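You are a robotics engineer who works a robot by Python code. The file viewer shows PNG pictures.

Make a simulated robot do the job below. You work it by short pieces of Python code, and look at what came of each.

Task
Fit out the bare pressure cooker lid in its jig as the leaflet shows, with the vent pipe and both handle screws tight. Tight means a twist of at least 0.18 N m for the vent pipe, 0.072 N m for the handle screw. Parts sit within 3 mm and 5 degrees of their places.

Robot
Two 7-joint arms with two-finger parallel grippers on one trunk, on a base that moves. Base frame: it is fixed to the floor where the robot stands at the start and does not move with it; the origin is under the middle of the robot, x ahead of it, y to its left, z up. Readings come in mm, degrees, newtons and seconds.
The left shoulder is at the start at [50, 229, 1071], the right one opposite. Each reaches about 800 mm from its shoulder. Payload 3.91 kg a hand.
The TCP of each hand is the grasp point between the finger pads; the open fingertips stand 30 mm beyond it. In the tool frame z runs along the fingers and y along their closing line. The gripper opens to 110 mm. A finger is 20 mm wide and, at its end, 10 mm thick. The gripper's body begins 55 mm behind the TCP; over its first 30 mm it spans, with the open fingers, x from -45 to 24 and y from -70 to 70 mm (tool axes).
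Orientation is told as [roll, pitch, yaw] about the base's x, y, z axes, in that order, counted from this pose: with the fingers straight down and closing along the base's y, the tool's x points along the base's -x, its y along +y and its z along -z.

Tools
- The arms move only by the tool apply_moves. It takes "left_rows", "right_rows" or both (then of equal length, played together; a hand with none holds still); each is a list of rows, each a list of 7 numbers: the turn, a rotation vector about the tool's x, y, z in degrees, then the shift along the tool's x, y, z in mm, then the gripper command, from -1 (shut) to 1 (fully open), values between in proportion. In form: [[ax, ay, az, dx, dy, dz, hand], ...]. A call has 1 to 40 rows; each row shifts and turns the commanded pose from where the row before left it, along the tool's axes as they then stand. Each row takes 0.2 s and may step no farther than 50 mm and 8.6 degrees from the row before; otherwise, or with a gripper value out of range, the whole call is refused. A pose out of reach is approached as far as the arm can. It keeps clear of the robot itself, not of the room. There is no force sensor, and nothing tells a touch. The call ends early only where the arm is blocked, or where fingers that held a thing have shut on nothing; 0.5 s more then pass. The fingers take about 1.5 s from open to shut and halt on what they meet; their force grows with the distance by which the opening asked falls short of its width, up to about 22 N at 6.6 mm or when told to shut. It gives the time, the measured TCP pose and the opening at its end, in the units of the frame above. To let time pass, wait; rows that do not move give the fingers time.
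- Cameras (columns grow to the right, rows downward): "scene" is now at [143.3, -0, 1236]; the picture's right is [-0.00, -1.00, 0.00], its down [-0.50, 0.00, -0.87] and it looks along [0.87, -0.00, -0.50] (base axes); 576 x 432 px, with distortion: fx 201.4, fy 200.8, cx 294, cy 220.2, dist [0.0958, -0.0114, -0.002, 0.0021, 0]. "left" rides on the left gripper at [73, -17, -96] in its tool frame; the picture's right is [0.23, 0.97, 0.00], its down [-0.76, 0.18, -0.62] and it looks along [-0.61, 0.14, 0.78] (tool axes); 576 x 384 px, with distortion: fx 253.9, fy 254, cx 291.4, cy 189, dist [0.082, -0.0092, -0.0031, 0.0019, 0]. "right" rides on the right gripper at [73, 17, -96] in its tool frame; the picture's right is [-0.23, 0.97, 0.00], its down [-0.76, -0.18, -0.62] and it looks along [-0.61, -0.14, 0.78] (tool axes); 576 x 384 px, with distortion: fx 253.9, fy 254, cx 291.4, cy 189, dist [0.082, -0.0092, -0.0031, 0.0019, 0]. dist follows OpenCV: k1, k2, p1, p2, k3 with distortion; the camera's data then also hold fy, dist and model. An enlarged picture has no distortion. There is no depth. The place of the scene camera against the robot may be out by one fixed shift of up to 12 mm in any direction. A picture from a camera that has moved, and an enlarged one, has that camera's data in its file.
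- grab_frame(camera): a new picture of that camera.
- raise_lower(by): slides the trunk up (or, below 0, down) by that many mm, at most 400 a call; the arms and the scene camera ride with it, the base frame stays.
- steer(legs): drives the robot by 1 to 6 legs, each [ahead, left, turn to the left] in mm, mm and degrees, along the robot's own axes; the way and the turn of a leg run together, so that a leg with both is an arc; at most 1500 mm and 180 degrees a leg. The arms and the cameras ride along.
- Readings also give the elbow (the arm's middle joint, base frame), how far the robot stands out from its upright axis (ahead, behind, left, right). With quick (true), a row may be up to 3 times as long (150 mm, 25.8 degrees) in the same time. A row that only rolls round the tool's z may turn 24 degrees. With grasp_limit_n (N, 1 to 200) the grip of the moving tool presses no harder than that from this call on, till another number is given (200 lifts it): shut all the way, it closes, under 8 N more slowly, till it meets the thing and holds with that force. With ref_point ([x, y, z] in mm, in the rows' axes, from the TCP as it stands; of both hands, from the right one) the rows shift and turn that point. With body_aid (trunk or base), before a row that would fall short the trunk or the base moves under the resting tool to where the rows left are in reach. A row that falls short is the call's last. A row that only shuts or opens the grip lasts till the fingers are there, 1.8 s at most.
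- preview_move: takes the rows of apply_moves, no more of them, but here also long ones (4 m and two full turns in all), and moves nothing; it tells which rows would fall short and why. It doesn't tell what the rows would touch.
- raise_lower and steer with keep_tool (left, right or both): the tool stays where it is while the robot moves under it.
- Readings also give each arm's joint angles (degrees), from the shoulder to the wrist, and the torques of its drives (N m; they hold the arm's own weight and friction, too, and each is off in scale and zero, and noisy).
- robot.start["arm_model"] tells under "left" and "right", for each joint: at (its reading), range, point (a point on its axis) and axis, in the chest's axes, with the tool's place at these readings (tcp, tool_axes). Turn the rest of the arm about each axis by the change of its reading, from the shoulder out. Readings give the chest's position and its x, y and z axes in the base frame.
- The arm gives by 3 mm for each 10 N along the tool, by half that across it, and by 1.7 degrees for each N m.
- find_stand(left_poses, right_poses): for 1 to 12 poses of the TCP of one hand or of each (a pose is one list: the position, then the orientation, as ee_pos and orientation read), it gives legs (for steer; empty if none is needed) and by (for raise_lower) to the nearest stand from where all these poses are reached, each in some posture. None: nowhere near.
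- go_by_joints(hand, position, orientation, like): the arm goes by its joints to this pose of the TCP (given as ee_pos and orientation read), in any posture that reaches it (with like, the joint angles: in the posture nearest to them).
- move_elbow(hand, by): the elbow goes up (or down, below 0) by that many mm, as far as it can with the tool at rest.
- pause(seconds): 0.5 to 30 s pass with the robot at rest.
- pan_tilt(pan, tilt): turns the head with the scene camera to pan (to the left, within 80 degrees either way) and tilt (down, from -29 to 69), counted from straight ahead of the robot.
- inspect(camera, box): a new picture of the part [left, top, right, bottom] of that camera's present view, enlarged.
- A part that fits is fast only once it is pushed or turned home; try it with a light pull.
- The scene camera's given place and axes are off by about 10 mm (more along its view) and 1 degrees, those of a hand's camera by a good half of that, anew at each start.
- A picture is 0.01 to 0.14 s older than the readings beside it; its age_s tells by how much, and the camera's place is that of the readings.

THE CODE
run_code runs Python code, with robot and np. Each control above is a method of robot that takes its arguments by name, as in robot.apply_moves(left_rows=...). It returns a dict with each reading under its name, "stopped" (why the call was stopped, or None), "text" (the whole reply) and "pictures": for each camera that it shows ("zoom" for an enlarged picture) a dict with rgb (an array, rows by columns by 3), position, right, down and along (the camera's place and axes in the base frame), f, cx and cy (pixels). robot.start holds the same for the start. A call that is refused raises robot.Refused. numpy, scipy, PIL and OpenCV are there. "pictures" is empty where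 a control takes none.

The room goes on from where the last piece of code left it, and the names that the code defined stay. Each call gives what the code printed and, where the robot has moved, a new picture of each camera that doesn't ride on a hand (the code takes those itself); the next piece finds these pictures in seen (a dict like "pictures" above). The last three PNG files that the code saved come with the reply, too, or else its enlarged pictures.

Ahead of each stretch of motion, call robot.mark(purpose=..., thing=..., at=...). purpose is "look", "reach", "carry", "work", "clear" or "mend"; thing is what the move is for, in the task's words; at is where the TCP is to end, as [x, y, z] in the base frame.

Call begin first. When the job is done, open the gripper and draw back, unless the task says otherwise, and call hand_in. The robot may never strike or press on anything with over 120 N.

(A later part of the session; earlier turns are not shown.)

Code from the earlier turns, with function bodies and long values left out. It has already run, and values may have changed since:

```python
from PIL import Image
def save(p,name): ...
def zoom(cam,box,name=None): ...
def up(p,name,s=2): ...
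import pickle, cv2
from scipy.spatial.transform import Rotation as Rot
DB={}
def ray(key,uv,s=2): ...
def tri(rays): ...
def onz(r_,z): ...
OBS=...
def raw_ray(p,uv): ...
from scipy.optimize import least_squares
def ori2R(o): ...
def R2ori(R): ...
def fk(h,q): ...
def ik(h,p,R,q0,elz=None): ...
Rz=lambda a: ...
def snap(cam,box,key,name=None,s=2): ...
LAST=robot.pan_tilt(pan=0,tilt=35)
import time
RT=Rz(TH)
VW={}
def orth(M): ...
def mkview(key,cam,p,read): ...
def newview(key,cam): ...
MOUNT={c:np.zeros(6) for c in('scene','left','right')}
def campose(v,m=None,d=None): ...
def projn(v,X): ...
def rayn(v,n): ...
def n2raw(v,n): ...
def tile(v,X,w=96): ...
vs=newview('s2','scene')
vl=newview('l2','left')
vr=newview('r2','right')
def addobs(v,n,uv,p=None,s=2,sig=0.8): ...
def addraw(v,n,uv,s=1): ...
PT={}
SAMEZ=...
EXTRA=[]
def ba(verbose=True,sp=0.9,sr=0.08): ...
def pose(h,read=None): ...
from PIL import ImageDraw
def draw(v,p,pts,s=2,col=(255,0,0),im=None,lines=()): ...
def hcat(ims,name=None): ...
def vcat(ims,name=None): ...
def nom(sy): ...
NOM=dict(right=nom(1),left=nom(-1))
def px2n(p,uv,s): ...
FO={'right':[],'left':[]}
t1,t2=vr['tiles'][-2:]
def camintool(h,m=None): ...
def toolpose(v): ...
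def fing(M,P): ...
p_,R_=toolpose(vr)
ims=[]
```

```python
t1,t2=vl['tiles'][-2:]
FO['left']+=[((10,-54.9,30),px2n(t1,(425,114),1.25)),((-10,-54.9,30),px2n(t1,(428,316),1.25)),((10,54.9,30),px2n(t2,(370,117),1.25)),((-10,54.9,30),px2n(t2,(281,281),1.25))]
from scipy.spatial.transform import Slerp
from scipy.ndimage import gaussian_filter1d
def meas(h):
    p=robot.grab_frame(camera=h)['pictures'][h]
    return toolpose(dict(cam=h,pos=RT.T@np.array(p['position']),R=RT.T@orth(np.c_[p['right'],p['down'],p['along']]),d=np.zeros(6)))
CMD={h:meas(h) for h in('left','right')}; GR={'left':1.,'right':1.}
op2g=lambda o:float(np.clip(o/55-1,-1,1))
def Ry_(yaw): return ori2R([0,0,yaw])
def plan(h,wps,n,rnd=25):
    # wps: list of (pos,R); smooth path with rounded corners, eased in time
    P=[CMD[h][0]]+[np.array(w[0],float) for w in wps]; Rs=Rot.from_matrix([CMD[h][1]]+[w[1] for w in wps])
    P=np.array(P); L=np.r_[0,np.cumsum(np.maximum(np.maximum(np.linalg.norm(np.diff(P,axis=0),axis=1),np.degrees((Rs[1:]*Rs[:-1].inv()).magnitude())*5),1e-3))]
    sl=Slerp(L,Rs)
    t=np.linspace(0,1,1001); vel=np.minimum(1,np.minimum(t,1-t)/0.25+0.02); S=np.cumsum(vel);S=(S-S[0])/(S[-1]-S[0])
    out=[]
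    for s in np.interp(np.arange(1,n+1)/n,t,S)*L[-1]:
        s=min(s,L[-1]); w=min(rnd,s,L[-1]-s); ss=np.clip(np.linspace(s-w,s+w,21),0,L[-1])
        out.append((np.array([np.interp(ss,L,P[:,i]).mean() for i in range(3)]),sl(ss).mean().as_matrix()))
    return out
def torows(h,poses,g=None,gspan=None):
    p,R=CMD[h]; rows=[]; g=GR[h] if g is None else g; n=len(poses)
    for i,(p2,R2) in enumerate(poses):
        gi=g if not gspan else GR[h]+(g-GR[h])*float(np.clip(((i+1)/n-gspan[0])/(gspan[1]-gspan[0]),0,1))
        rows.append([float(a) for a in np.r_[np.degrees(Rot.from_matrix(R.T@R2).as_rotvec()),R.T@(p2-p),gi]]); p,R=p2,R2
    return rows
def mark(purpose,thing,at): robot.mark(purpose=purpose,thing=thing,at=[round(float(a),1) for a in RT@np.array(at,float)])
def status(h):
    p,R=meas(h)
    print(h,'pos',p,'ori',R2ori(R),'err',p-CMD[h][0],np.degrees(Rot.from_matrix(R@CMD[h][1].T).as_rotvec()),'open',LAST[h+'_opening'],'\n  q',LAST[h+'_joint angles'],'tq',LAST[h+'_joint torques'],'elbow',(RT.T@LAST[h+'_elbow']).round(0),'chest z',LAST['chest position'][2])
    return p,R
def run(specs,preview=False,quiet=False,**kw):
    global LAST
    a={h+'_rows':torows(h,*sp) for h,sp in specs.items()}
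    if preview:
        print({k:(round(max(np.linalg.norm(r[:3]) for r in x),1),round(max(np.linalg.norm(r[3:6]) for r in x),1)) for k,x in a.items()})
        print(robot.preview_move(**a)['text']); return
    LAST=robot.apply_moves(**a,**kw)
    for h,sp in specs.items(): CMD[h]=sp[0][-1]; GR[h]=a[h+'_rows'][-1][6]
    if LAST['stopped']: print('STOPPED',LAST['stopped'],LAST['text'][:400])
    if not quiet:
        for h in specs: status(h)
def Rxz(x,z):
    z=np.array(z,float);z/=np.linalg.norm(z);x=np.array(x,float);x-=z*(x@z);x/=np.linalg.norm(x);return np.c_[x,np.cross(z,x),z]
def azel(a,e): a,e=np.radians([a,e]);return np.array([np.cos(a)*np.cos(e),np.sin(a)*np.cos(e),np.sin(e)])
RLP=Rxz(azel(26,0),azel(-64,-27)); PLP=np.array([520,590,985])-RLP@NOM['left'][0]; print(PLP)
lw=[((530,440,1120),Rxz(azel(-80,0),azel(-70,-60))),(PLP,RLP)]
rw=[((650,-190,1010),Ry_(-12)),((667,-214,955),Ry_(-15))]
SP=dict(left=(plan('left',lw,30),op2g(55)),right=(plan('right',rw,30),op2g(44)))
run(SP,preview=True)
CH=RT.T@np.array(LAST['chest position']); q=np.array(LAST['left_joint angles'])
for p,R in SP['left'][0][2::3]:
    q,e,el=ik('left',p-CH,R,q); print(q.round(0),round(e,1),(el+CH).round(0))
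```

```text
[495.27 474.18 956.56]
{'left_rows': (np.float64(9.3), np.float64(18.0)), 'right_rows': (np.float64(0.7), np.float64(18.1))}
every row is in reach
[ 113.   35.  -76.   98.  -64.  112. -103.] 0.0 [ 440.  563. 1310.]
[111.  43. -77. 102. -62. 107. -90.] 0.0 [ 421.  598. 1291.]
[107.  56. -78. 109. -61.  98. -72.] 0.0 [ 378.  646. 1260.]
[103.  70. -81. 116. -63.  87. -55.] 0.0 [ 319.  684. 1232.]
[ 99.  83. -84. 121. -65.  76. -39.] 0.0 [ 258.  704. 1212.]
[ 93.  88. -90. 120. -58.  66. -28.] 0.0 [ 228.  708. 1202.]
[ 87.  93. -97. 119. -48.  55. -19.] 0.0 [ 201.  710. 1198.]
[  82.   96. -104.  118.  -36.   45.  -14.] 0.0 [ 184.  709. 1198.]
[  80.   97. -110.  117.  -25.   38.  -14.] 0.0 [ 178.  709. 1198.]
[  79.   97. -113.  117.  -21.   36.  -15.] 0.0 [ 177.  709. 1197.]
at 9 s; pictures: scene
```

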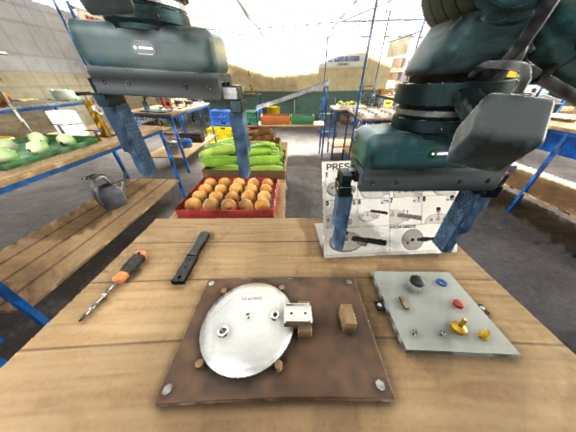

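```python
def besttile(v,X,half):
    best=None
    for p in v['tiles']:
        u=projn(v,np.array(X)+np.array([[a,b,0] for a,b in((half,0),(-half,0),(0,half),(0,-half))]))*p['f']+[p['cx'],p['cy']]
        Hh,W=p['rgb'].shape[:2]
        if u.min()>=0 and u[:,0].max()<W and u[:,1].max()<Hh and (best is None or p['f']>=best['f']): best=p
    return best
def ortho(v,X,half,N=160,need=None):
    need=need or half*0.85
    p=besttile(v,X,need)
    if p is None and v.get('clock')==LAST['clock']:
        c=n2raw(v,projn(v,X))[0];Hh,W=v['raw']['rgb'].shape[:2]
        o,R=campose(v); dep=(np.array(X)-o)@R[:,2]
        if dep>0 and 0<c[0]<W and 0<c[1]<Hh and np.abs(projn(v,X)).max()<1.5:
            p=tile(v,X,min(570,max(96,3.8*half*v['raw']['f']/dep)))
    if p is None: return None
    g=(np.arange(N)-(N-1)/2)*2*half/N; A,B=np.meshgrid(g,g,indexing='ij')
    u=projn(v,np.array(X)+np.stack([-A,-B,0*A],-1))*p['f']+[p['cx'],p['cy']]
    return cv2.remap(p['rgb'],u[...,0].astype('f4'),u[...,1].astype('f4'),cv2.INTER_CUBIC)
from scipy.ndimage import map_coordinates,gaussian_filter
from scipy.optimize import minimize
RAD=dict(h1=2.9,h2=2.9,pinb=5.5,plugb=7.3,stud=2.9,pNL=6,pNR=6,pFL=6,pFR=6,washer=13,Hp=5,H1=2.8,H2=2.8,vent=2,pin=2.2,bNL=-7.8,bNR=-7.8,bFL=-7.8,bFR=-7.8,scA=2.6,scB=2.6)
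def fitshape(im,half,r,srch=1.5,dr=0.08):
    N=im.shape[0];k=N/(2*half); I=np.sqrt(im.astype(float)+5); sg=max(1.0,0.15*k)
    gy=[gaussian_filter(I[...,c],sg,order=(1,0))*k for c in range(3)];gx=[gaussian_filter(I[...,c],sg,order=(0,1))*k for c in range(3)]
    a=np.linspace(0,2*np.pi,72,endpoint=False)+.02
    def sh(x):
        if r>0: return x[2]+0*a,a
        na=np.round((a-x[3])/(np.pi/3))*(np.pi/3)+x[3]; return x[2]/np.cos(a-na),na
    def pts(x):
        rr,na=sh(x); return (N-1)/2+k*(x[0]+rr*np.sin(a)),(N-1)/2+k*(x[1]+rr*np.cos(a)),na
    def sc(x):
        yy,xx,na=pts(x)
        g=np.sqrt(sum((map_coordinates(gy[c],[yy,xx],order=1)*np.sin(na)+map_coordinates(gx[c],[yy,xx],order=1)*np.cos(na))**2 for c in range(3)))
        return -np.log1p(g/0.5).mean()+0.02*((x[2]/abs(r)-1)/dr)**2
    gs=np.arange(-srch,srch+.01,0.25)
    x0=min(([p,q,abs(r)*f_,o] for p in gs for q in gs for f_ in(1-dr/2,1,1+dr/2) for o in([0] if r>0 else[0,np.pi/6])),key=sc)
    x=minimize(sc,x0,method='Nelder-Mead',options=dict(initial_simplex=np.r_[[x0],x0+np.diag([.1,.1,.1,.03])],xatol=2e-3)).x
    return x,pts(x)
def measure(v,names,name=None,N=128,srch=1.5,sig=0.5,pr=True):
    ims=[];txt=''
    for n in names:
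        r=RAD[n];half=abs(r)*1.25+2; im=ortho(v,PT[n],half,N,abs(r)*1.1+.5)
        if im is None: continue
        x,(yy,xx,_)=fitshape(im,half,r,srch)
        X=PT[n]+[-x[0],-x[1],0]; o,R=campose(v);dep=(X-o)@R[:,2]
        t=besttile(v,PT[n],0.1); v['obs'][n]=(projn(v,X),np.hypot(sig/t['f'],0.05/dep))
        I=Image.fromarray(im);d=ImageDraw.Draw(I)
        for y_,x_ in zip(yy[::2],xx[::2]): d.point((x_+.5,y_+.5),fill=(255,0,0) if n!='red' else (0,255,0))
        d.text((1,1),v['key']+' '+n,fill=(0,255,0)); ims.append(I); txt+=f'{n}({-x[0]:.2f},{-x[1]:.2f},r{x[2]:.2f}) '
    if pr: print(v['key'],txt)
    if not ims: return None
    return vcat([hcat(ims[i:i+10]) for i in range(0,len(ims),10)],name)
ba(False,sp=0.3,sr=0.03)
t0=time.time()
LID=['h1','h2','pinb','plugb','stud','pNL','pNR','pFL','pFR','bNL','bNR','bFL','bFR']
ims=[measure(vs,LID+['Hp','H1','H2','washer','vent','pin']),measure(vl,LID+['Hp','H1','H2']),measure(vr,[n for n in LID if n!='pFR']+['vent','pin','scA','scB'])]
vcat(ims,'a.png'); print(time.time()-t0)
up(tile(vl,[660,650,872],170),'b.png',1.5)
tile(vl,[600,650,872]);tile(vl,[560,650,872]);tile(vs,[660,650,872],130)
```

```text
chi2 81.6 dof 150
 out l0 stud [3.14 1.89]
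s2 h1(-0.34,0.10,r2.89) h2(-0.19,-0.03,r2.87) pinb(-0.17,0.19,r5.56) plugb(0.28,0.59,r7.14) stud(0.02,0.24,r2.95) pNL(-0.31,-0.38,r6.98) pNR(0.19,0.20,r6.98) pFL(0.29,0.02,r7.01) pFR(0.27,0.17,r7.03) bNL(-1.37,-0.64,r7.62) bNR(-0.78,0.40,r7.42) bFL(-0.50,-0.23,r7.14) bFR(-0.10,0.00,r7.12) Hp(-0.06,-0.12,r5.12) H1(-0.04,0.09,r2.62) H2(0.22,0.33,r2.58) washer(0.24,-0.27,r12.03) vent(-0.70,-0.16,r2.42) pin(-1.14,0.00,r2.31) 
l2 h1(0.07,-0.12,r2.82) h2(0.17,-0.23,r2.85) pinb(0.18,-0.10,r5.57) plugb(1.12,0.65,r7.16) stud(0.09,-0.28,r2.98) pFL(0.60,-0.14,r6.98) pFR(0.69,-0.05,r6.97) bFL(-0.98,-0.84,r7.38) bFR(0.22,-0.33,r7.03) Hp(0.07,-0.37,r5.26) H1(0.04,-0.23,r2.85) H2(0.21,-0.01,r2.83) 
r2 h1(-0.06,-0.42,r2.81) h2(0.16,-0.44,r2.80) pinb(0.11,-0.17,r5.58) plugb(0.56,-0.30,r7.17) stud(0.04,0.20,r3.02) pFL(0.22,-0.19,r6.98) bNR(0.69,-0.63,r7.05) bFL(-0.82,-0.18,r7.07) bFR(1.07,-0.20,r7.10) vent(1.18,-1.25,r2.16) pin(-0.13,-1.24,r2.88) scA(0.32,-0.88,r2.79) scB(0.62,-1.05,r2.79) 
17.618693828582764
at 9 s; pictures: a.png, b.png
```

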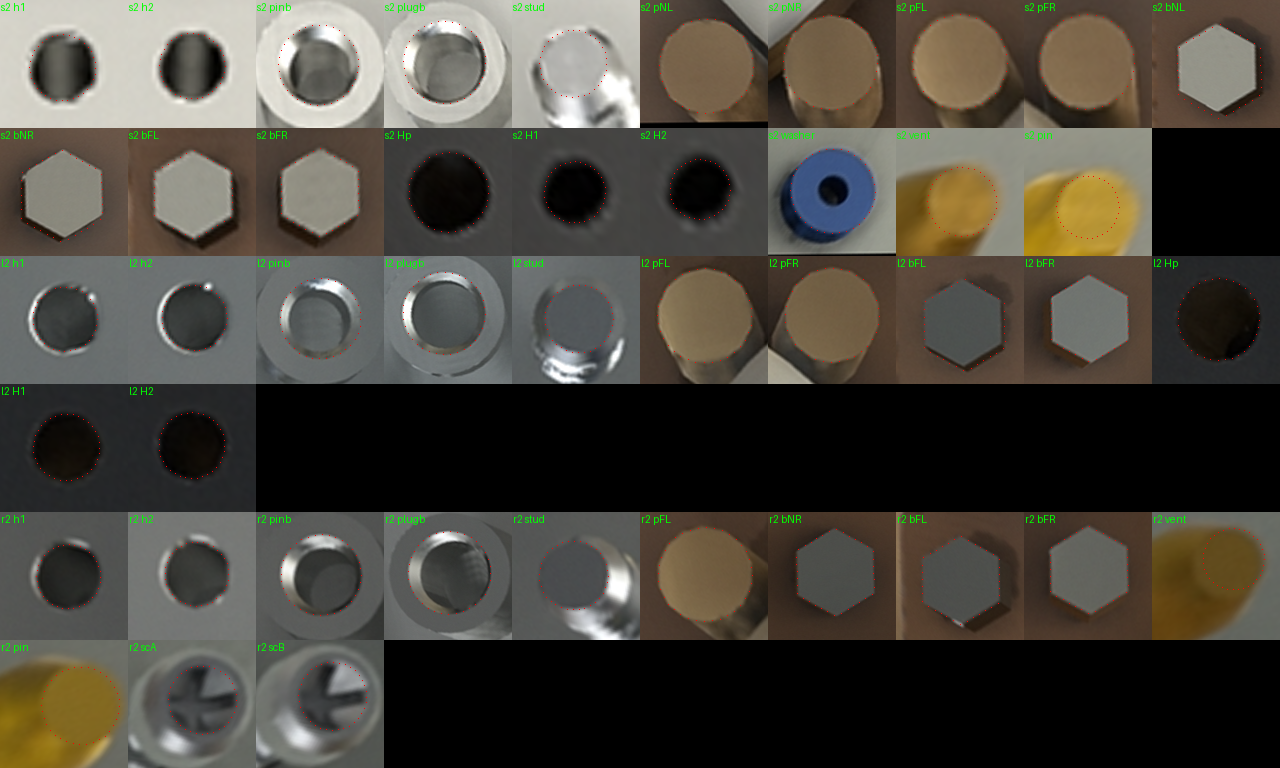

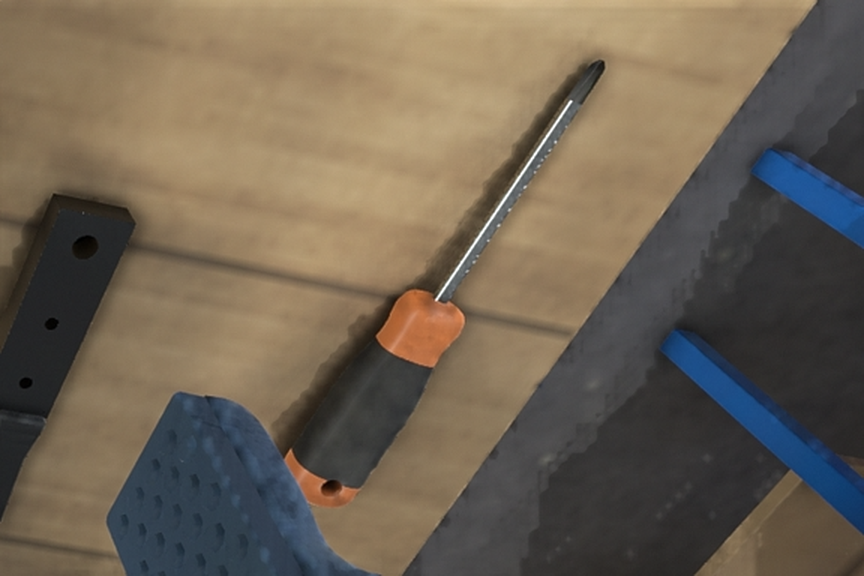

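```python
RAD.update(h1=2.85,h2=2.85,pinb=5.56,plugb=7.15,stud=3,pNL=7,pNR=7,pFL=7,pFR=7,washer=12,Hp=5.2,vent=2.2,pin=2.7,bNL=-7.0,bNR=-7.0,bFL=-7.0,bFR=-7.0,scA=2.8,scB=2.8)
fitshape.__defaults__=(1.5,0.015)
B4=['bNL','bNR','bFL','bFR']
ims=[measure(vs,B4,pr=False),measure(vl,B4[2:],pr=False)]
for k in('s0','l0','r0','s1'):
    v=VW[k]; ims.append(measure(v,[n for n in v['obs'] if n in RAD and n not in('stud','scA','scB','vent','pin')],N=96,pr=False))
del vs['obs']['pin']; del VW['l0']['obs']['stud']; del VW['s0']['obs']['stud']; del VW['s1']['obs']['stud']
ba(['washer','stud','tNL'],sp=0.3,sr=0.03)
SP=dict(left=(plan('left',lw,34),op2g(55)),right=(plan('right',rw,34),op2g(44)))
mark('reach','the washer',rw[-1][0])
run(SP)
vr=newview('r3','right');vl=newview('l3','left')
hcat([Image.fromarray(v['raw']['rgb']) for v in(vl,vr)],'a.png')
```

```text
chi2 80.8 dof 184
scene [-1.75 18.77 17.39  0.45 -0.41 -0.38] [0.41 0.53 0.47 0.05 0.06 0.04]
left [ 1.01 -3.89 -0.36  0.18  0.4   0.24] [0.27 0.32 0.47 0.08 0.06 0.05]
right [ 6.75 -1.32  7.46  0.31  0.08 -0.16] [0.28 0.36 0.47 0.09 0.06 0.05]
l0 [ 0.01 -0.02 -0.14  0.    0.   -0.  ]
r0 [ 0.33 -0.03  0.37 -0.01 -0.03  0.  ]
s1 [-0.26 -0.06 -0.05 -0.01  0.02  0.02]
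stud [543.39 275.27 909.03] [0.58 0.38 0.67]
tNL [500.5  -51.57 870.56] [0.71 0.4  0.82]
washer [ 667.27 -215.45  874.64] [0.91 0.67 0.83]
left pos [493.33 473.98 956.55] ori [  63.18    0.01 -154.  ] err [-1.94 -0.2  -0.02] [-0.16 -0.09 -0.  ] open 54.9 
  q [76.0, 97.4, -109.7, 116.9, -19.4, 35.9, -15.8] tq [3.38, 1.66, 5.64, 1.04, 0.62, 0.38, 0.1] elbow [ 177.  711. 1196.] chest z 1200.2
right pos [ 667.02 -212.    954.56] ori [  0.19   0.06 -15.12] err [ 0.02  2.   -0.44] [ 0.2   0.01 -0.12] open 43.8 
  q [85.0, 57.4, -92.6, 79.5, -91.2, 82.8, -142.6] tq [13.79, 1.99, 7.12, 1.08, -0.09, -0.2, 0.1] elbow [ 385. -305. 1184.] chest z 1200.2
at 16 s; pictures: scene, a.png
```

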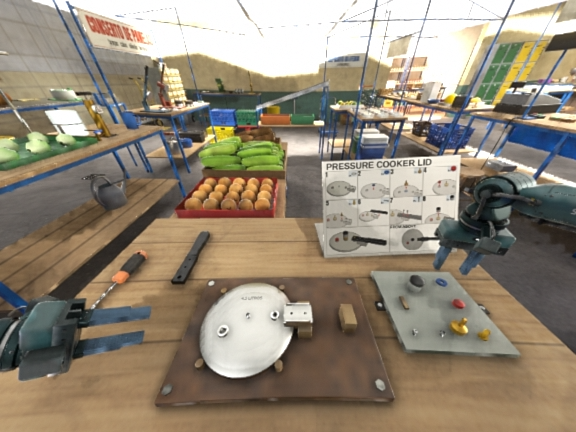

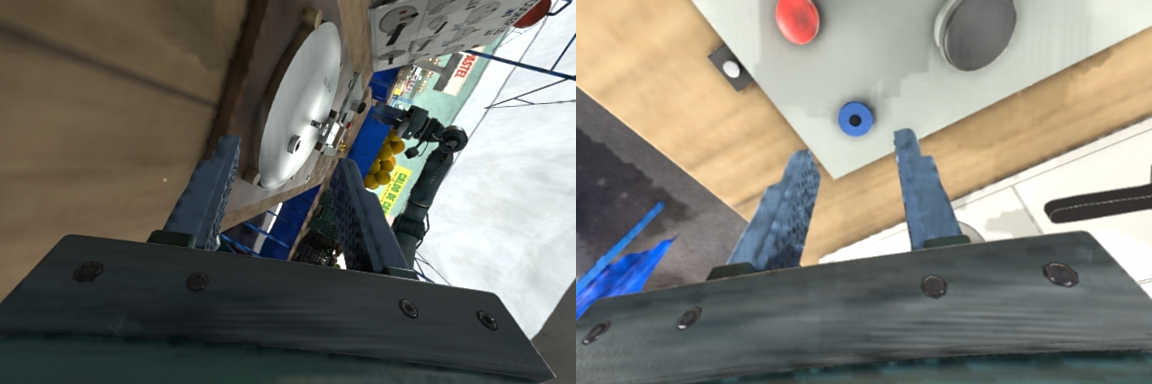

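```python
def circ(c,r,n=48,R=np.eye(3)):
    a=np.linspace(0,2*np.pi,n+1); return np.array(c)+np.c_[r*np.cos(a),r*np.sin(a),0*a]@R.T
class Look:
    def __init__(s,v,X,half,N=480,asp=1.0,upv=(0,0,1),fresh=True):
        s.v=v;X=np.array(X,float);o,R=campose(v);a=X-o;D=np.linalg.norm(a);a/=D
        r=np.cross(a,upv);r/=np.linalg.norm(r); s.Rv=R.T@np.c_[r,np.cross(a,r),a]; s.f=N/2/half*D; s.W=int(N*asp); s.c=np.array([(s.W-1)/2,(N-1)/2])
        yy,xx=np.mgrid[:N,:s.W]; d=np.stack([(xx-s.c[0])/s.f,(yy-s.c[1])/s.f,np.ones(xx.shape)],-1)@s.Rv.T; n=d[...,:2]/d[...,2:]
        if fresh and v.get('clock')==LAST['clock']:
            u=n2raw(v,n[[0,-1,N//2,N//2],[s.W//2,s.W//2,0,-1]]);Hh,W=v['raw']['rgb'].shape[:2]
            e=np.ptp(u,axis=0); p=tile(v,X,min(570,max(96,e[0]*1.15,e[1]*W/Hh*1.15)))
        else: p=besttile(v,X,half*.3)
        u=n*p['f']+[p['cx'],p['cy']]
        s.rgb=cv2.remap(p['rgb'],u[...,0].astype('f4'),u[...,1].astype('f4'),cv2.INTER_CUBIC); s.reset()
    def reset(s,gam=1): s.im=Image.fromarray((255*(s.rgb/255)**gam).astype('u1')); return s
    def px(s,X):
        o,R=campose(s.v); c=(np.array(X,float)-o)@R@s.Rv; return c[...,:2]/c[...,2:]*s.f+s.c
    def n(s,uv):
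        d=s.Rv@np.r_[(np.array(uv)-s.c)/s.f,1]; return d[:2]/d[2]
    def ray(s,uv): return rayn(s.v,s.n(uv))
    def dots(s,P,col=(255,0,0)):
        d=ImageDraw.Draw(s.im)
        for u in s.px(P): d.point(tuple(u+.5),fill=col)
        return s
    def line(s,P,col=(255,0,0)):
        ImageDraw.Draw(s.im).line([tuple(u+.5) for u in s.px(P)],fill=col); return s
    def pads(s,pR,op,col=(0,255,0)):
        for sy in(-1,1): s.line([pR[0]+pR[1]@np.array([x,sy*op/2,z]) for x,z in((-10,20),(-10,30),(10,30),(10,20))],col)
        return s
vs=newview('s3','scene')
im=measure(vr,['washer'],srch=3)
a=Look(vl,[543,280,903],28,400,1.6).dots(circ(PT['stud'],3)).dots(circ(PT['pinb'],5.56)).dots(circ(PT['plugb'],7.15)).dots(circ(PT['h1'],2.85)).dots(circ(PT['h2'],2.85))
tp=toolpose(vr)
b=Look(vl,[667,-214,905],55,400,1.2).pads(tp,43.8).dots(circ(PT['washer'],12))
hcat([a.im,b.im,im],'a.png')
c=Look(vr,tp[0]+tp[1]@[0,0,30],22,500,1.7).pads(tp,43.8).dots(circ(PT['tFR'],0.5))
d=Look(vs,[667,-214,905],50,500,1).pads(tp,43.8).dots(circ(PT['washer'],12))
hcat([c.im,d.im],'b.png')
```

```text
r3 washer(0.25,1.60,r12.07)
at 16 s; pictures: a.png, b.png
```

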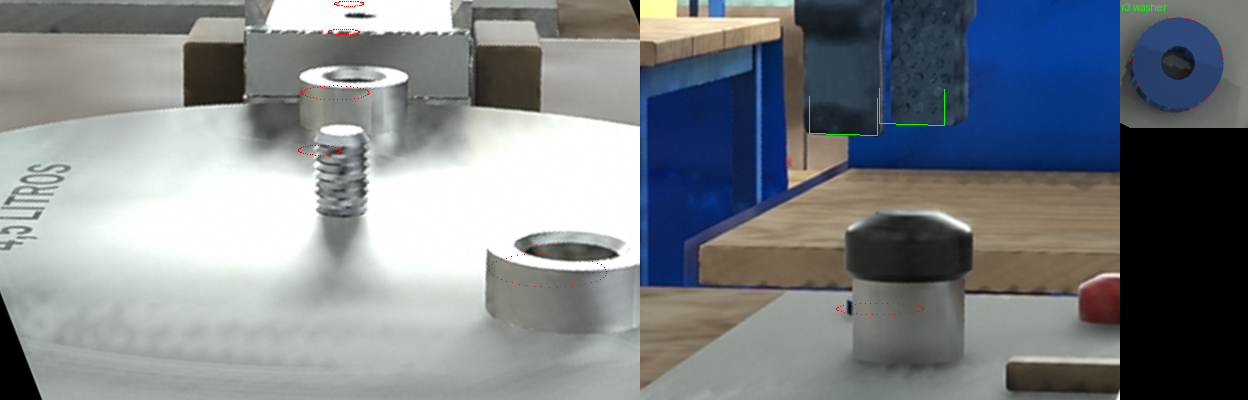

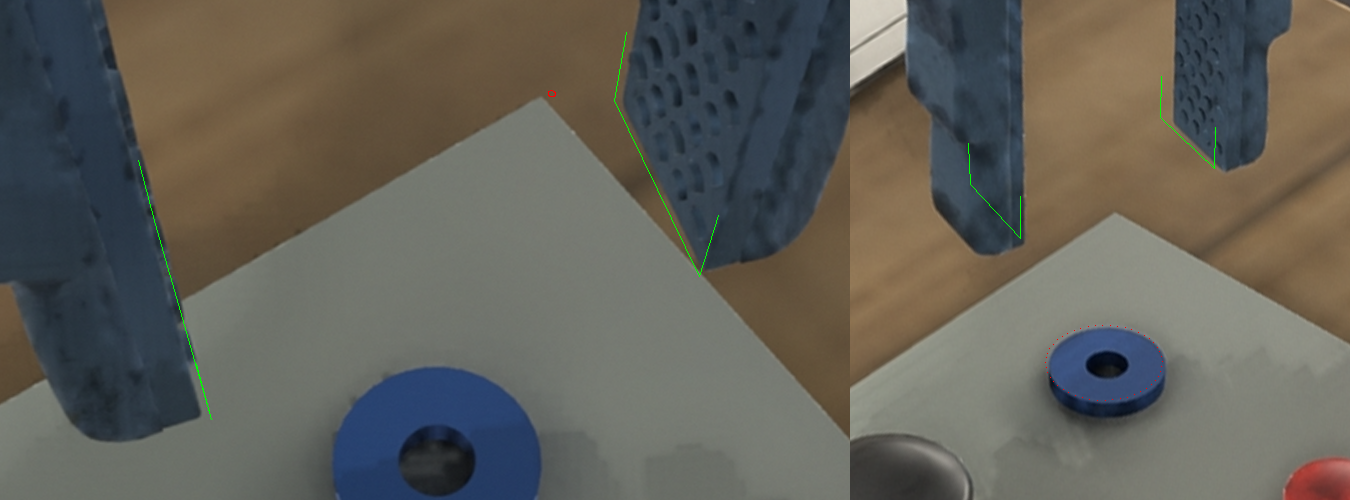

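```python
def ob(L,n,uv,mm=0.15):
    o,R=campose(L.v); dep=(PT[n]-o)@R[:,2] if n in PT else 300
    L.v['obs'][n]=(L.n(uv),mm/dep)
ob(a,'stud',(341,131),.2);ob(a,'pinb',(354,75),.2);ob(a,'plugb',(572,247),.25);ob(a,'h1',(361,15.5),.2);ob(c,'tFR',(541,96),.2);ob(d,'tFR',(265,211),.4)
FOB=[]  # (view, handview, (sx,sy), opening, n, sigma_mm)
for h,k in(('right','r2'),('left','l2')):
    for X,n in FO[h]: FOB.append((k,k,(np.sign(X[0]),np.sign(X[1])),2*abs(X[1]),n,0.25))
FOB+=[('r3','r3',(1,1),43.8,c.n((202,417)),.25),('r3','r3',(1,-1),43.8,c.n((703,271)),.25),('r3','r3',(-1,-1),43.8,c.n((620,103)),.25)]
FOB+=[('s3','r3',(1,1),43.8,d.n((175,244)),.5),('s3','r3',(1,-1),43.8,d.n((375,173)),.5),('s3','r3',(-1,-1),43.8,d.n((323,123)),.5)]
FOB+=[('l3','r3',(-1,-1),43.8,b.n((253,125)),.6),('l3','r3',(1,1),43.8,b.n((244,135)),.6)]
t1,t2=VW['s2']['tiles'][1:3]
FOB+=[('s2','r2',(-1,-1),109.7,px2n(t1,(356,250),1.25),.5),('s2','r2',(1,-1),109.7,px2n(t1,(414,320),1.25),.5),('s2','r2',(1,1),109.7,px2n(t2,(398,320),1.25),.5)]
GEO=np.zeros(6) # half width-10, pad offset, tip z-30, scene shift in robot frame
def campose(v,m=None,d=None,g=None):
    m=MOUNT[v['cam']] if m is None else m; d=v['d'] if d is None else d; g=GEO if g is None else g
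    o=v['pos']+v['R']@m[:3]+d[:3]
    if v['cam']=='scene': o=o+(RT.T@g[3:] if v['key'] in('s0','s1') else g[3:])
    return o, cv2.Rodrigues(np.radians(d[3:]))[0]@v['R']@cv2.Rodrigues(np.radians(m[3:]))[0]
def toolpose(v,d=None):
    d=v['d'] if d is None else d
    o,R=NOM[v['cam']]; Rt=cv2.Rodrigues(np.radians(d[3:]))[0]@v['R']@R.T
    return v['pos']+d[:3]-Rt@o,Rt
def ba(verbose=True,sp=0.3,sr=0.03,nv=3):
    vsx=list(VW.values()); vsx=[v for v in vsx if v['obs'] or any(v['key'] in f_[:2] for f_ in FOB)]; vi={v['key']:i for i,v in enumerate(vsx)}
    nm=sorted({n for v in vsx for n in v['obs']})
    nm=[n for n in nm if sum(n in v['obs'] for v in vsx)>=2 or n in PT]
    for n in nm:
        if n not in PT: PT[n]=tri([rayn(v,v['obs'][n][0]) for v in vsx if n in v['obs']])[0]
    ix={n:i for i,n in enumerate(nm)}; cams=list(MOUNT); P0=np.array([PT[n] for n in nm])
    x=np.r_[np.concatenate([MOUNT[c] for c in cams]),GEO,np.concatenate([v['d'] for v in vsx]),P0.ravel()]
    dat=[([ix[n] for n in v['obs'] if n in ix],np.array([v['obs'][n][0] for n in v['obs'] if n in ix]),np.array([v['obs'][n][1] for n in v['obs'] if n in ix])) for v in vsx]
    def un(x): return x[:18].reshape(3,6),x[18:24],x[24:24+6*len(vsx)].reshape(-1,6),x[24+6*len(vsx):].reshape(-1,3)
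    def f(x):
        M,G,D,P=un(x); out=[]; C=[campose(v,M[cams.index(v['cam'])],d,G) for v,d in zip(vsx,D)]
        for (o,R),(ii,ob_,sg) in zip(C,dat):
            if ii: c=(P[ii]-o)@R; out.append(((c[:,:2]/c[:,2:]-ob_)/sg[:,None]).ravel())
        for k,hk,(sx,sy),op,n,sg in FOB:
            p,Rt=toolpose(VW[hk],D[vi[hk]]); o,R=C[vi[k]]; c=(p+Rt@[sx*(10+G[0]),sy*(op/2+G[1]),30+G[2]]-o)@R; out.append((c[:2]/c[2]-n)*c[2]/sg)
        e=np.concatenate(out); out=[np.sign(e)*np.sqrt(8*(np.sqrt(1+e*e/4)-1))]
        out.append((M/np.array([[10]*3+[1]*3,[5]*3+[.6]*3,[5]*3+[.6]*3])).ravel()); out.append(G/[.5,1,.5,7,7,7])
        out.append((D/np.array([sp]*3+[sr]*3)).ravel()); out.append(((P-P0)/100).ravel())
        for g in SAMEZ:
            z=np.array([P[ix[n],2] for n in g if n in ix])
            if len(z)>1: out.append((z-z.mean())/0.1)
        return np.concatenate(out)
    for it in range(6):
        e=f(x); J=np.array([(f(x+1e-4*np.eye(len(x))[i])-e)/1e-4 for i in range(len(x))]).T
        dx=-np.linalg.solve(J.T@J,J.T@e); x=x+dx
        if np.abs(dx).max()<0.02: break
    e=f(x); M,G,D,P=un(x); sd=un(np.sqrt(np.diag(np.linalg.inv(J.T@J)))); GEO[:]=G
    for c,m in zip(cams,M): MOUNT[c]=m.copy()
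    for v,d in zip(vsx,D): v['d']=d.copy()
    for n in nm: PT[n]=P[ix[n]].copy()
    print('chi2',round(e@e,1),'dof',len(e)-len(x)-P.size)
    if verbose:
        if nv>=3:
            for c,m,e in zip(cams,M,sd[0]): print(c,m,e)
            print('geo',G,sd[1])
        for v in vsx[-nv:]: print(v['key'],v['d'])
        for n in nm:
            if verbose is True or n in verbose: print(n,PT[n],sd[3][ix[n]])
    for v in vsx:
        for n,(ob_,sg) in v['obs'].items():
            if n in ix:
                e=(projn(v,PT[n])-ob_)/sg
                if np.abs(e).max()>3: print(' out',v['key'],n,e)
im=measure(vs,LID+['washer','Hp','H2'],N=96,pr=False)
for sp,sr in((0.1,.01),(1,.1),(.4,.04)): ba(['washer','stud','tFR'],sp,sr,10 if sp==1 else 3)
```

```text
chi2 175.5 dof 252
scene [-2.72 11.45 12.73  0.38 -0.55 -0.41] [0.37 2.13 1.37 0.03 0.02 0.02]
left [ 0.91 -2.89 -3.11  0.3   0.53  0.19] [0.15 0.24 0.3  0.03 0.02 0.02]
right [ 6.3  -0.36  4.94  0.45  0.23 -0.23] [0.13 0.24 0.31 0.04 0.03 0.02]
geo [-0.25  1.01 -0.53 -0.27 -1.33 -5.72] [0.08 0.1  0.29 0.31 0.33 2.51]
r3 [-0.14 -0.17  0.02 -0.    0.   -0.  ]
l3 [ 0.07  0.01 -0.07  0.01  0.    0.  ]
s3 [ 0.02  0.02  0.03  0.   -0.    0.  ]
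stud [541.18 275.67 912.49] [0.13 0.16 0.28]
tFR [ 703.98 -255.51  873.46] [0.39 0.32 0.52]
washer [ 666.05 -213.46  877.52] [0.23 0.19 0.43]
 out r0 vent [0.12 4.5 ]
 out r0 tNR [0.47 6.57]
chi2 61.8 dof 252
scene [-2.5  11.37 11.51  0.4  -0.53 -0.45] [1.78 4.61 3.37 0.08 0.09 0.07]
left [ 0.82 -3.41 -2.44  0.24  0.49  0.12] [0.28 0.4  0.63 0.09 0.09 0.08]
right [ 6.56 -1.08  6.    0.3   0.17 -0.29] [0.31 0.45 0.61 0.12 0.11 0.08]
geo [-0.29  0.82 -0.11  0.64 -1.03 -7.34] [0.09 0.16 0.47 1.77 1.78 5.38]
s2 [ 0.02 -0.07  0.19 -0.01  0.02  0.  ]
l2 [-0.55  0.2  -0.06  0.02  0.03 -0.01]
r2 [-0.6   0.28  0.2   0.02  0.08 -0.02]
s0 [ 0.13  0.06 -0.45  0.   -0.04 -0.03]
l0 [ 0.23  0.24 -0.18  0.02 -0.02 -0.01]
r0 [ 0.85  0.03  0.84 -0.04 -0.08  0.04]
s1 [-0.07  0.08  0.03  0.    0.    0.04]
r3 [-0.32 -0.65 -0.19  0.    0.01 -0.01]
l3 [ 0.33 -0.07 -0.46  0.01 -0.01  0.02]
s3 [-0.02 -0.1   0.08 -0.    0.01  0.  ]
stud [541.28 275.37 911.55] [0.58 0.65 0.69]
tFR [ 703.81 -255.64  873.32] [0.92 0.84 0.89]
washer [ 666.07 -213.84  877.18] [0.78 0.72 0.85]
chi2 82.7 dof 252
scene [-2.66 12.22 12.48  0.4  -0.54 -0.43] [0.85 3.82 2.63 0.05 0.05 0.04]
left [ 0.81 -3.3  -2.67  0.27  0.5   0.15] [0.19 0.32 0.5  0.05 0.05 0.04]
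right [ 6.49 -0.87  5.53  0.34  0.19 -0.26] [0.18 0.35 0.5  0.07 0.06 0.05]
geo [-0.27  0.91 -0.19  0.29 -1.23 -5.91] [0.08 0.13 0.42 0.87 0.83 4.53]
r3 [-0.32 -0.53 -0.1  -0.01  0.01 -0.01]
l3 [ 0.23  0.01 -0.28  0.02 -0.    0.01]
s3 [-0.03 -0.05  0.09 -0.   -0.    0.  ]
stud [541.25 275.48 911.75] [0.29 0.33 0.44]
tFR [ 703.95 -255.74  873.17] [0.57 0.48 0.66]
washer [ 666.05 -213.77  877.16] [0.42 0.36 0.6 ]
at 16 s; pictures: 094_zoom.png, 095_zoom.png, 096_zoom.png
```

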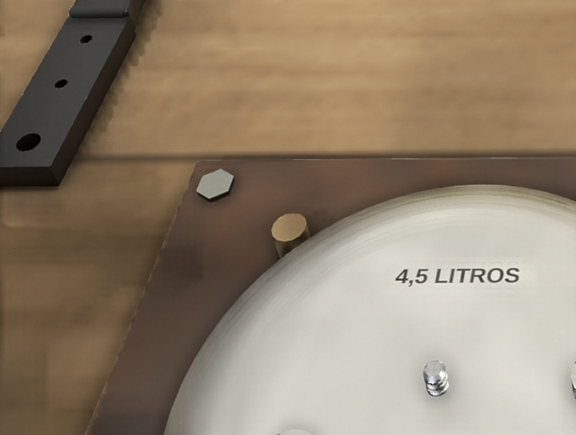

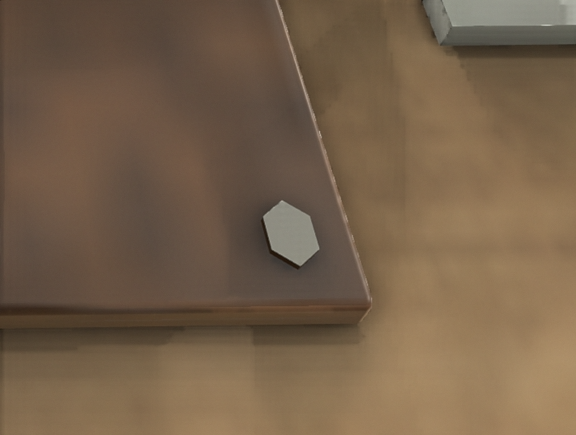

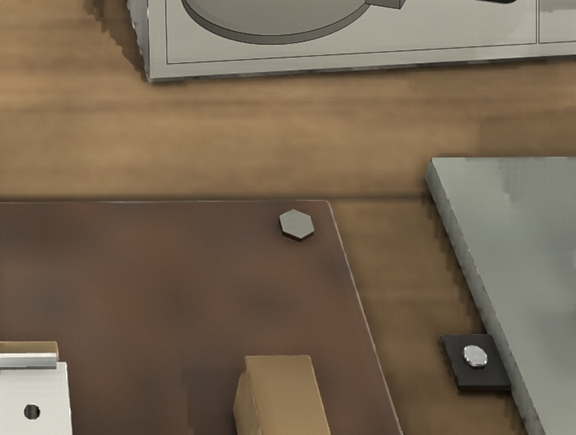

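```python
def go(h,wps,n,op=None,gspan=None,sync=True,cur=None,rnd=25,preview=False,**kw):
    if sync: CMD[h]=cur if cur is not None else meas(h)
    run({h:(plan(h,wps,n,rnd),None if op is None else op2g(op),gspan)},preview=preview,**kw)
T=np.r_[PT['washer'][:2],905.0]
mark('reach','the washer',T)
go('right',[(T,Ry_(-15))],8,op=34,cur=toolpose(vr))
vr=newview('r4','right');vl=newview('l4','left');vs=newview('s4','scene')
im=measure(vr,['washer'],srch=3)
tp=toolpose(vr);op=LAST['right_opening']+1.8
c=Look(vr,tp[0]+tp[1]@[0,0,30],20,500,1.5).pads(tp,op).dots(circ(PT['washer'],12)).dots(circ(PT['washer']-[0,0,4],12))
d=Look(vs,PT['washer'],35,500,1).pads(tp,op).dots(circ(PT['washer'],12))
hcat([c.im,d.im],'b.png')
print(vl['pos']-VW['l3']['pos'],vs['pos']-VW['s3']['pos'])
```

```text
right pos [ 665.97 -214.01  906.82] ori [ -0.23  -0.04 -15.07] err [-0.08 -0.24  1.82] [-0.23  0.02 -0.07] open 33.9 
  q [79.9, 55.9, -93.8, 77.0, -93.1, 77.1, -143.2] tq [13.68, 1.96, 7.18, 0.9, -0.08, -0.21, 0.12] elbow [ 385. -303. 1166.] chest z 1200.2
r4 washer(-0.12,0.02,r12.09) 
[ 0.48 -0.15 -0.1 ] [ 0.1  -0.03  0.  ]
at 18 s; pictures: scene, b.png
```

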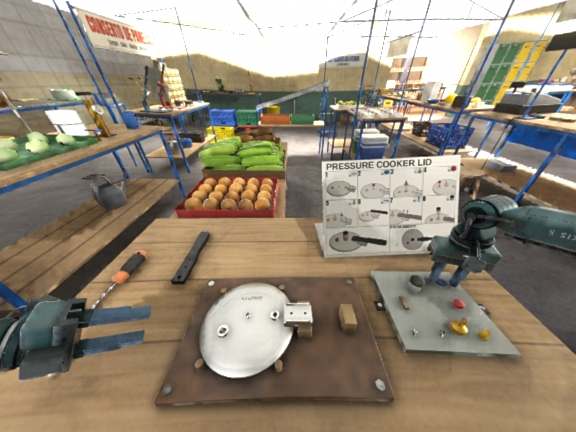

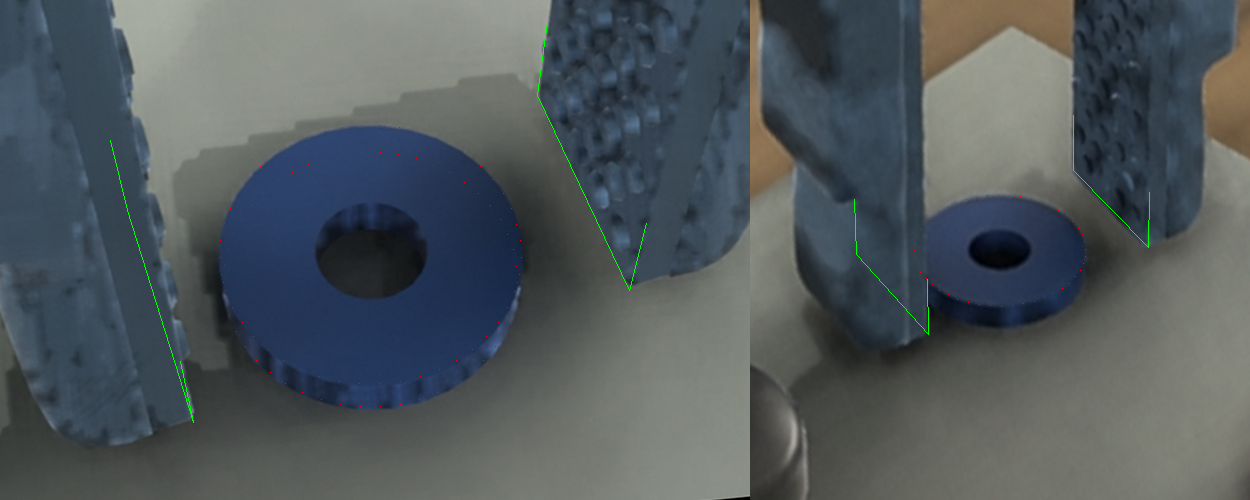

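```python
print(pose('right')[0],pose('right',VW['r3']['read'])[0])
def rel(h,d,n=2,op=None,rot=None,**kw):
    p,R=CMD[h]; R2=R if rot is None else Rot.from_rotvec(np.radians(rot)).as_matrix()@R
    go(h,[(p+np.array(d,float),R2)],n,op,sync=False,**kw)
def grip(h,op,**kw):
    run({h:([CMD[h]],op2g(op))},**kw)
rel('right',[0,0,-3.0],2)
print(pose('right')[0])
vr=newview('r5','right')
im=measure(vr,['washer'],srch=3)
tp=toolpose(vr);op=LAST['right_opening']+1.8
c=Look(vr,tp[0]+tp[1]@[0,0,30],20,400,1.5).pads(tp,op).dots(circ(PT['washer'],12)).dots(circ(PT['washer']-[0,0,4],12))
c.im.save('b.png')
```

```text
[ 666.3  -214.24  906.5 ] [ 666.88 -212.43  954.5 ]
right pos [ 667.82 -214.49  903.58] ori [ -0.17  -0.1  -15.06] err [ 1.76 -0.71  1.58] [-0.19 -0.06 -0.06] open 33.9 
  q [79.6, 55.7, -93.8, 76.8, -93.2, 76.8, -143.3] tq [12.56, 1.71, 6.58, 0.85, -0.1, -0.35, 0.04] elbow [ 388. -301. 1165.] chest z 1200.2
[ 665.68 -215.2   904.3 ]
r5 washer(1.32,-0.22,r12.01)
at 19 s; pictures: scene, b.png
```

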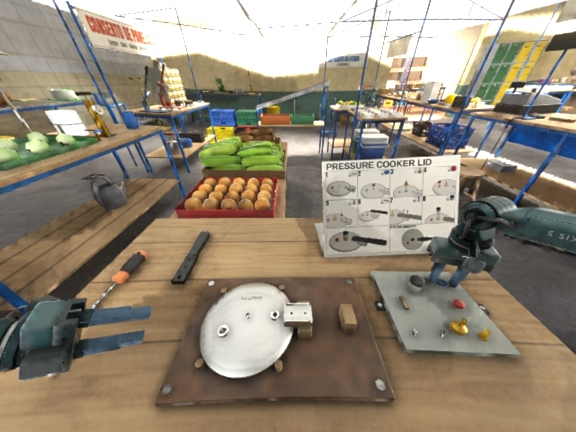

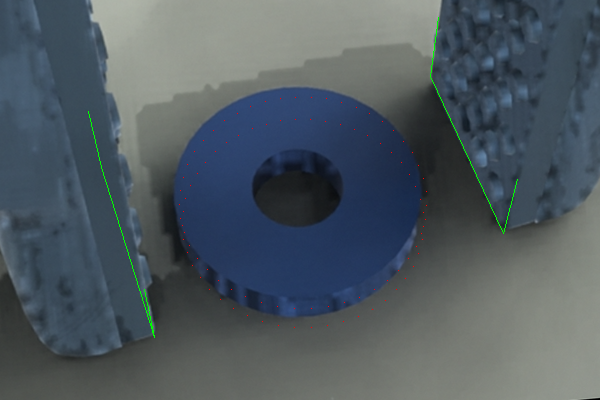

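```python
grip('right',0)
vr=newview('r6','right')
PT['w_h']=PT['washer'].copy();RAD['w_h']=12.05
im=measure(vr,['w_h'],srch=3)
tp=toolpose(vr);op=LAST['right_opening']+1.8
c=Look(vr,tp[0]+tp[1]@[0,0,30],20,400,1.5).pads(tp,op)
c.im.save('b.png')
def intool(h,n,z):
    o,R=camintool(h); d=R@np.r_[n,1]; return o+d*(z-o[2])/d[2]
print(intool('right',VW['r5']['obs']['washer'][0],27),intool('right',vr['obs']['w_h'][0],27))
nW=vr['obs'].pop('w_h')[0]
```

```text
right pos [ 666.11 -213.88  903.29] ori [ -0.12  -0.04 -15.09] err [ 0.05 -0.11  1.29] [-0.12 -0.01 -0.09] open 22.6 
  q [79.6, 55.8, -93.7, 76.8, -93.1, 76.6, -143.3] tq [13.24, 3.16, 6.33, 0.72, -0.22, -0.03, 0.16] elbow [ 388. -301. 1165.] chest z 1200.2
r6 w_h(-0.70,0.11,r11.97) 
[ 0.27  0.33 27.  ] [ 0.3 -0.1 27. ]
at 19 s; pictures: scene, b.png
```

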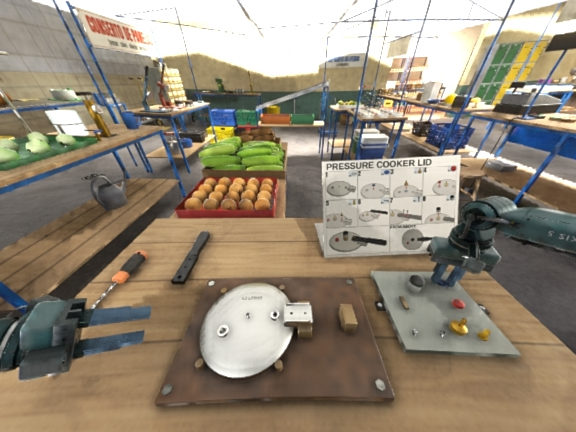

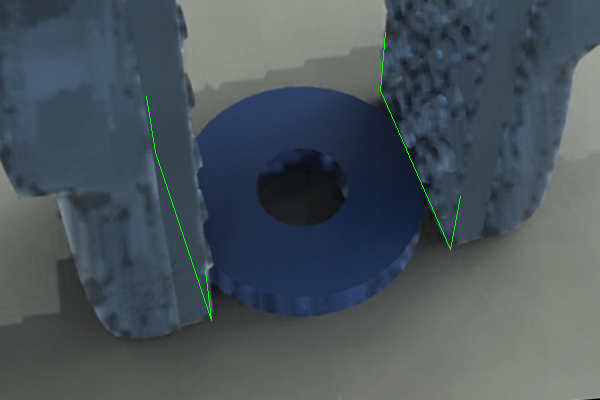

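```python
del PT['w_h']
def meas(h):
    p=robot.grab_frame(camera=h)['pictures'][h]
    a,Ra=toolpose(dict(cam=h,pos=RT.T@np.array(p['position']),R=RT.T@orth(np.c_[p['right'],p['down'],p['along']]),d=np.zeros(6)))
    b,Rb=pose(h); return (a+b)/2,orth(Ra+Rb)
S=PT['stud'].copy(); T=np.r_[S[:2],950]
mark('carry','the washer',[S[0],S[1],930])
p=meas('right')[0]
go('right',[((p[0],p[1],985),Ry_(-15)),((S[0],S[1],985),Ry_(-15)),(T,Ry_(-15))],22,rnd=35)
def views(k,cams='rls'):
    global vr,vl,vs
    if 'r' in cams: vr=newview('r%d'%k,'right')
    if 'l' in cams: vl=newview('l%d'%k,'left')
    if 's' in cams: vs=newview('s%d'%k,'scene')
views(7)
tp=toolpose(vr);op=LAST['right_opening']+1.8
a=Look(vl,[543,280,912],28,384,1.6).pads(tp,op).dots(circ(PT['stud'],3)).dots(circ(PT['pinb'],5.56)).dots(circ(PT['plugb'],7.15))
hcat([a.im,Image.fromarray(vr['raw']['rgb'])],'a.png')
```

```text
STOPPED stopped in row 11 (right hand): the held thing left the tool; the commanded pose is now the measured one clock: 21.6
left_ee_pos: [325.8, 603.1, 955.4]
left_orientation: [63.2, 0.2, -136.3]
left_opening: 54.9
left_joint angles: [77.8, 97.4, -111.4, 116.7, -19.8, 36.0, -15.6]
left_joint torques: [3.23, 1.94, 5.39, 1.23, 0.58, 0.46, 0.11]
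left_elbow: [-46.8, 730.5, 1197.1]
right_ee_pos: [580.5, 187.2, 984.2]
right_orientation: [-0.3, -0.1, 2.8]
right_opening: 0.2
right_joint angles: [87.3, 41.8, -91.3,
right pos [610.09   0.39 984.2 ] ori [ -0.33  -0.16 -15.02] err [  68.84 -275.09   34.2 ] [-0.36 -0.07 -0.02] open 0.2 
  q [87.3, 41.8, -91.3, 102.1, -92.9, 87.7, -104.5] tq [13.89, 1.49, 7.4, 1.27, -0.08, -0.26, 0.15] elbow [ 446. -250. 1186.] chest z 1199.8
at 22 s; pictures: scene, a.png
```

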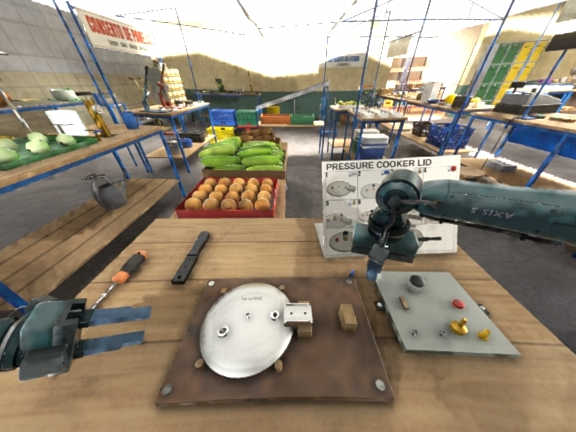

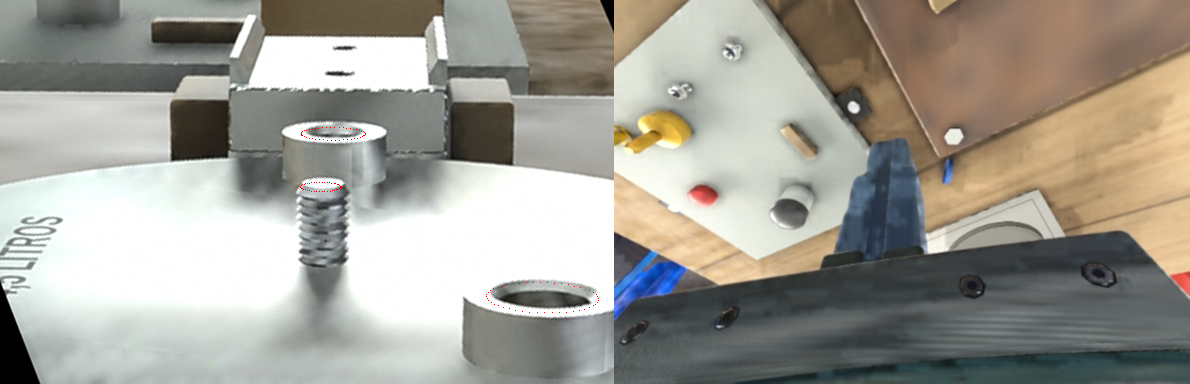

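```python
print(LAST['text'])
CMD['right']=meas('right')
def rawray(v,uv):
    p=v['raw'];K=np.array([[p['f'],0,p['cx']],[0,p['fy'],p['cy']],[0,0,1]])
    return rayn(v,cv2.undistortPointsIter(np.array([[uv]],float),K,np.array(p['dist']),None,None,(3,100,1e-9))[0,0])
W,e=tri([rawray(vr,(948-614,170)),rawray(vs,(352,274))]);print(W,e)
a=Look(vr,W,30,420);b=Look(vs,W,30,420);c=Look(vl,W,30,420)
hcat([a.im,b.im,c.im],'a.png')
im=measure(vr,['bFR','scA','scB','vent'],'b.png',srch=2.5)
```

```text
clock: 21.6
left_ee_pos: [325.8, 603.1, 955.4]
left_orientation: [63.2, 0.2, -136.3]
left_opening: 54.9
left_joint angles: [77.8, 97.4, -111.4, 116.7, -19.8, 36.0, -15.6]
left_joint torques: [3.23, 1.94, 5.39, 1.23, 0.58, 0.46, 0.11]
left_elbow: [-46.8, 730.5, 1197.1]
right_ee_pos: [580.5, 187.2, 984.2]
right_orientation: [-0.3, -0.1, 2.8]
right_opening: 0.2
right_joint angles: [87.3, 41.8, -91.3, 102.1, -92.9, 87.7, -104.5]
right_joint torques: [13.89, 1.49, 7.4, 1.27, -0.08, -0.26, 0.15]
right_elbow: [500.9, -102.1, 1186.1]
right joints allow a turn about the tool's z of: [270.0, -60.0]
trunk travel left (down, up): [-420.0, 83.0]
robot x, y, heading: [91.8, 208.9, 17.7]
stands out: [507.0, 295.0, 598.0, 481.0]
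chest position: [91.3, 209.6, 1199.8]
chest axes: [[0.9518, 0.3068, -0.0001], [-0.3068, 0.9518, -0.0005], [-0.0001, 0.0005, 1.0]]
head pan, tilt: [0.0, 35.1]
stopped in row 11 (right hand): the held thing left the tool; the commanded pose is now the measured one
[696.14   8.02 862.2 ] [np.float64(0.0701017262341315), np.float64(0.07010172623407085)]
r7 bFR(0.60,-1.74,r7.07) scA(-1.03,-2.51,r2.82) scB(-2.04,-0.82,r2.78) vent(0.59,0.06,r2.21)
at 23 s; pictures: a.png, b.png
```

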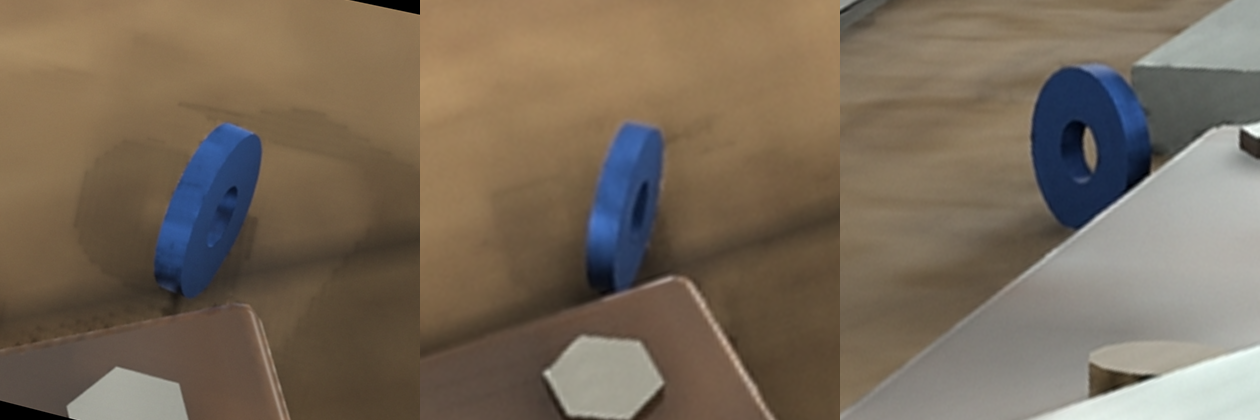

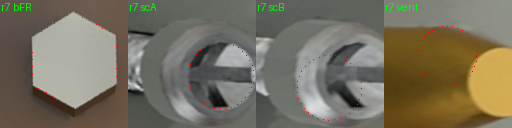

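```python
for n in('scA','scB','vent'): del vr['obs'][n]
def hullpts(L,maskfn):
    m=maskfn(cv2.GaussianBlur(L.rgb,(0,0),0.8).astype(float)).astype('u1')
    cs,_=cv2.findContours(m,cv2.RETR_EXTERNAL,cv2.CHAIN_APPROX_NONE); return max(cs,key=cv2.contourArea)[:,0].astype(float)
blue=lambda I:(I[...,2]>I[...,0]*1.25)&(I[...,2]>I[...,1]*1.12)
a=Look(vr,W,25,400);b=Look(vs,W,25,400);c=Look(vl,W+[0,0,8],25,400)
dirs=np.array([[np.cos(t),np.sin(t)] for t in np.linspace(0,2*np.pi,24,endpoint=False)])
sup=[(hullpts(L,blue)@dirs.T).max(0)+.5 for L in(a,b,c)]
def wm(x):
    R=Rxz([0,0,1],azel(x[3],x[4])); return np.r_[circ(x[:3]+2*R[:,2],12,R=R),circ(x[:3]-2*R[:,2],12,R=R)]
s=least_squares(lambda x:np.concatenate([(L.px(wm(x))@dirs.T).max(0)-u for L,u in zip((a,b,c),sup)]),np.r_[W+[0,0,8],55,0],loss='soft_l1')
print(s.x,np.abs(s.fun).mean()); WX=s.x
hcat([L.dots(wm(s.x)).im for L in(a,b,c)],'a.png')
ims=[]
for v in(vr,vs):
    L=Look(v,[540,-160,890],38,380,1.7)
    for n in('vent','scB','pin'): L.dots(circ(PT[n],RAD[n]))
    ims.append(L.im)
hcat(ims,'b.png')
print({n:PT[n] for n in('bFR','tFL','vent','pin','scA','scB','red')})
print('leaflet foot',onz(rawray(vs,(324,257)),862),onz(rawray(vr,(1039-614,190)),862))
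```

```text
[689.48   9.94 871.56  50.92   0.48] 5.209480819122948
{'bFR': array([655.05,  28.25, 878.65]), 'tFL': array([698.73, -46.15, 873.16]), 'vent': array([ 545.25, -174.66,  912.  ]), 'pin': array([ 533.19, -214.79,  897.06]), 'scA': array([529.88, -79.89, 885.31]), 'scB': array([ 531.16, -134.75,  885.29]), 'red': array([ 598.59, -210.92,  884.85])}
leaflet foot [763.25  81.44 862.  ] [764.53  81.97 862.  ]
at 23 s; pictures: a.png, b.png
```

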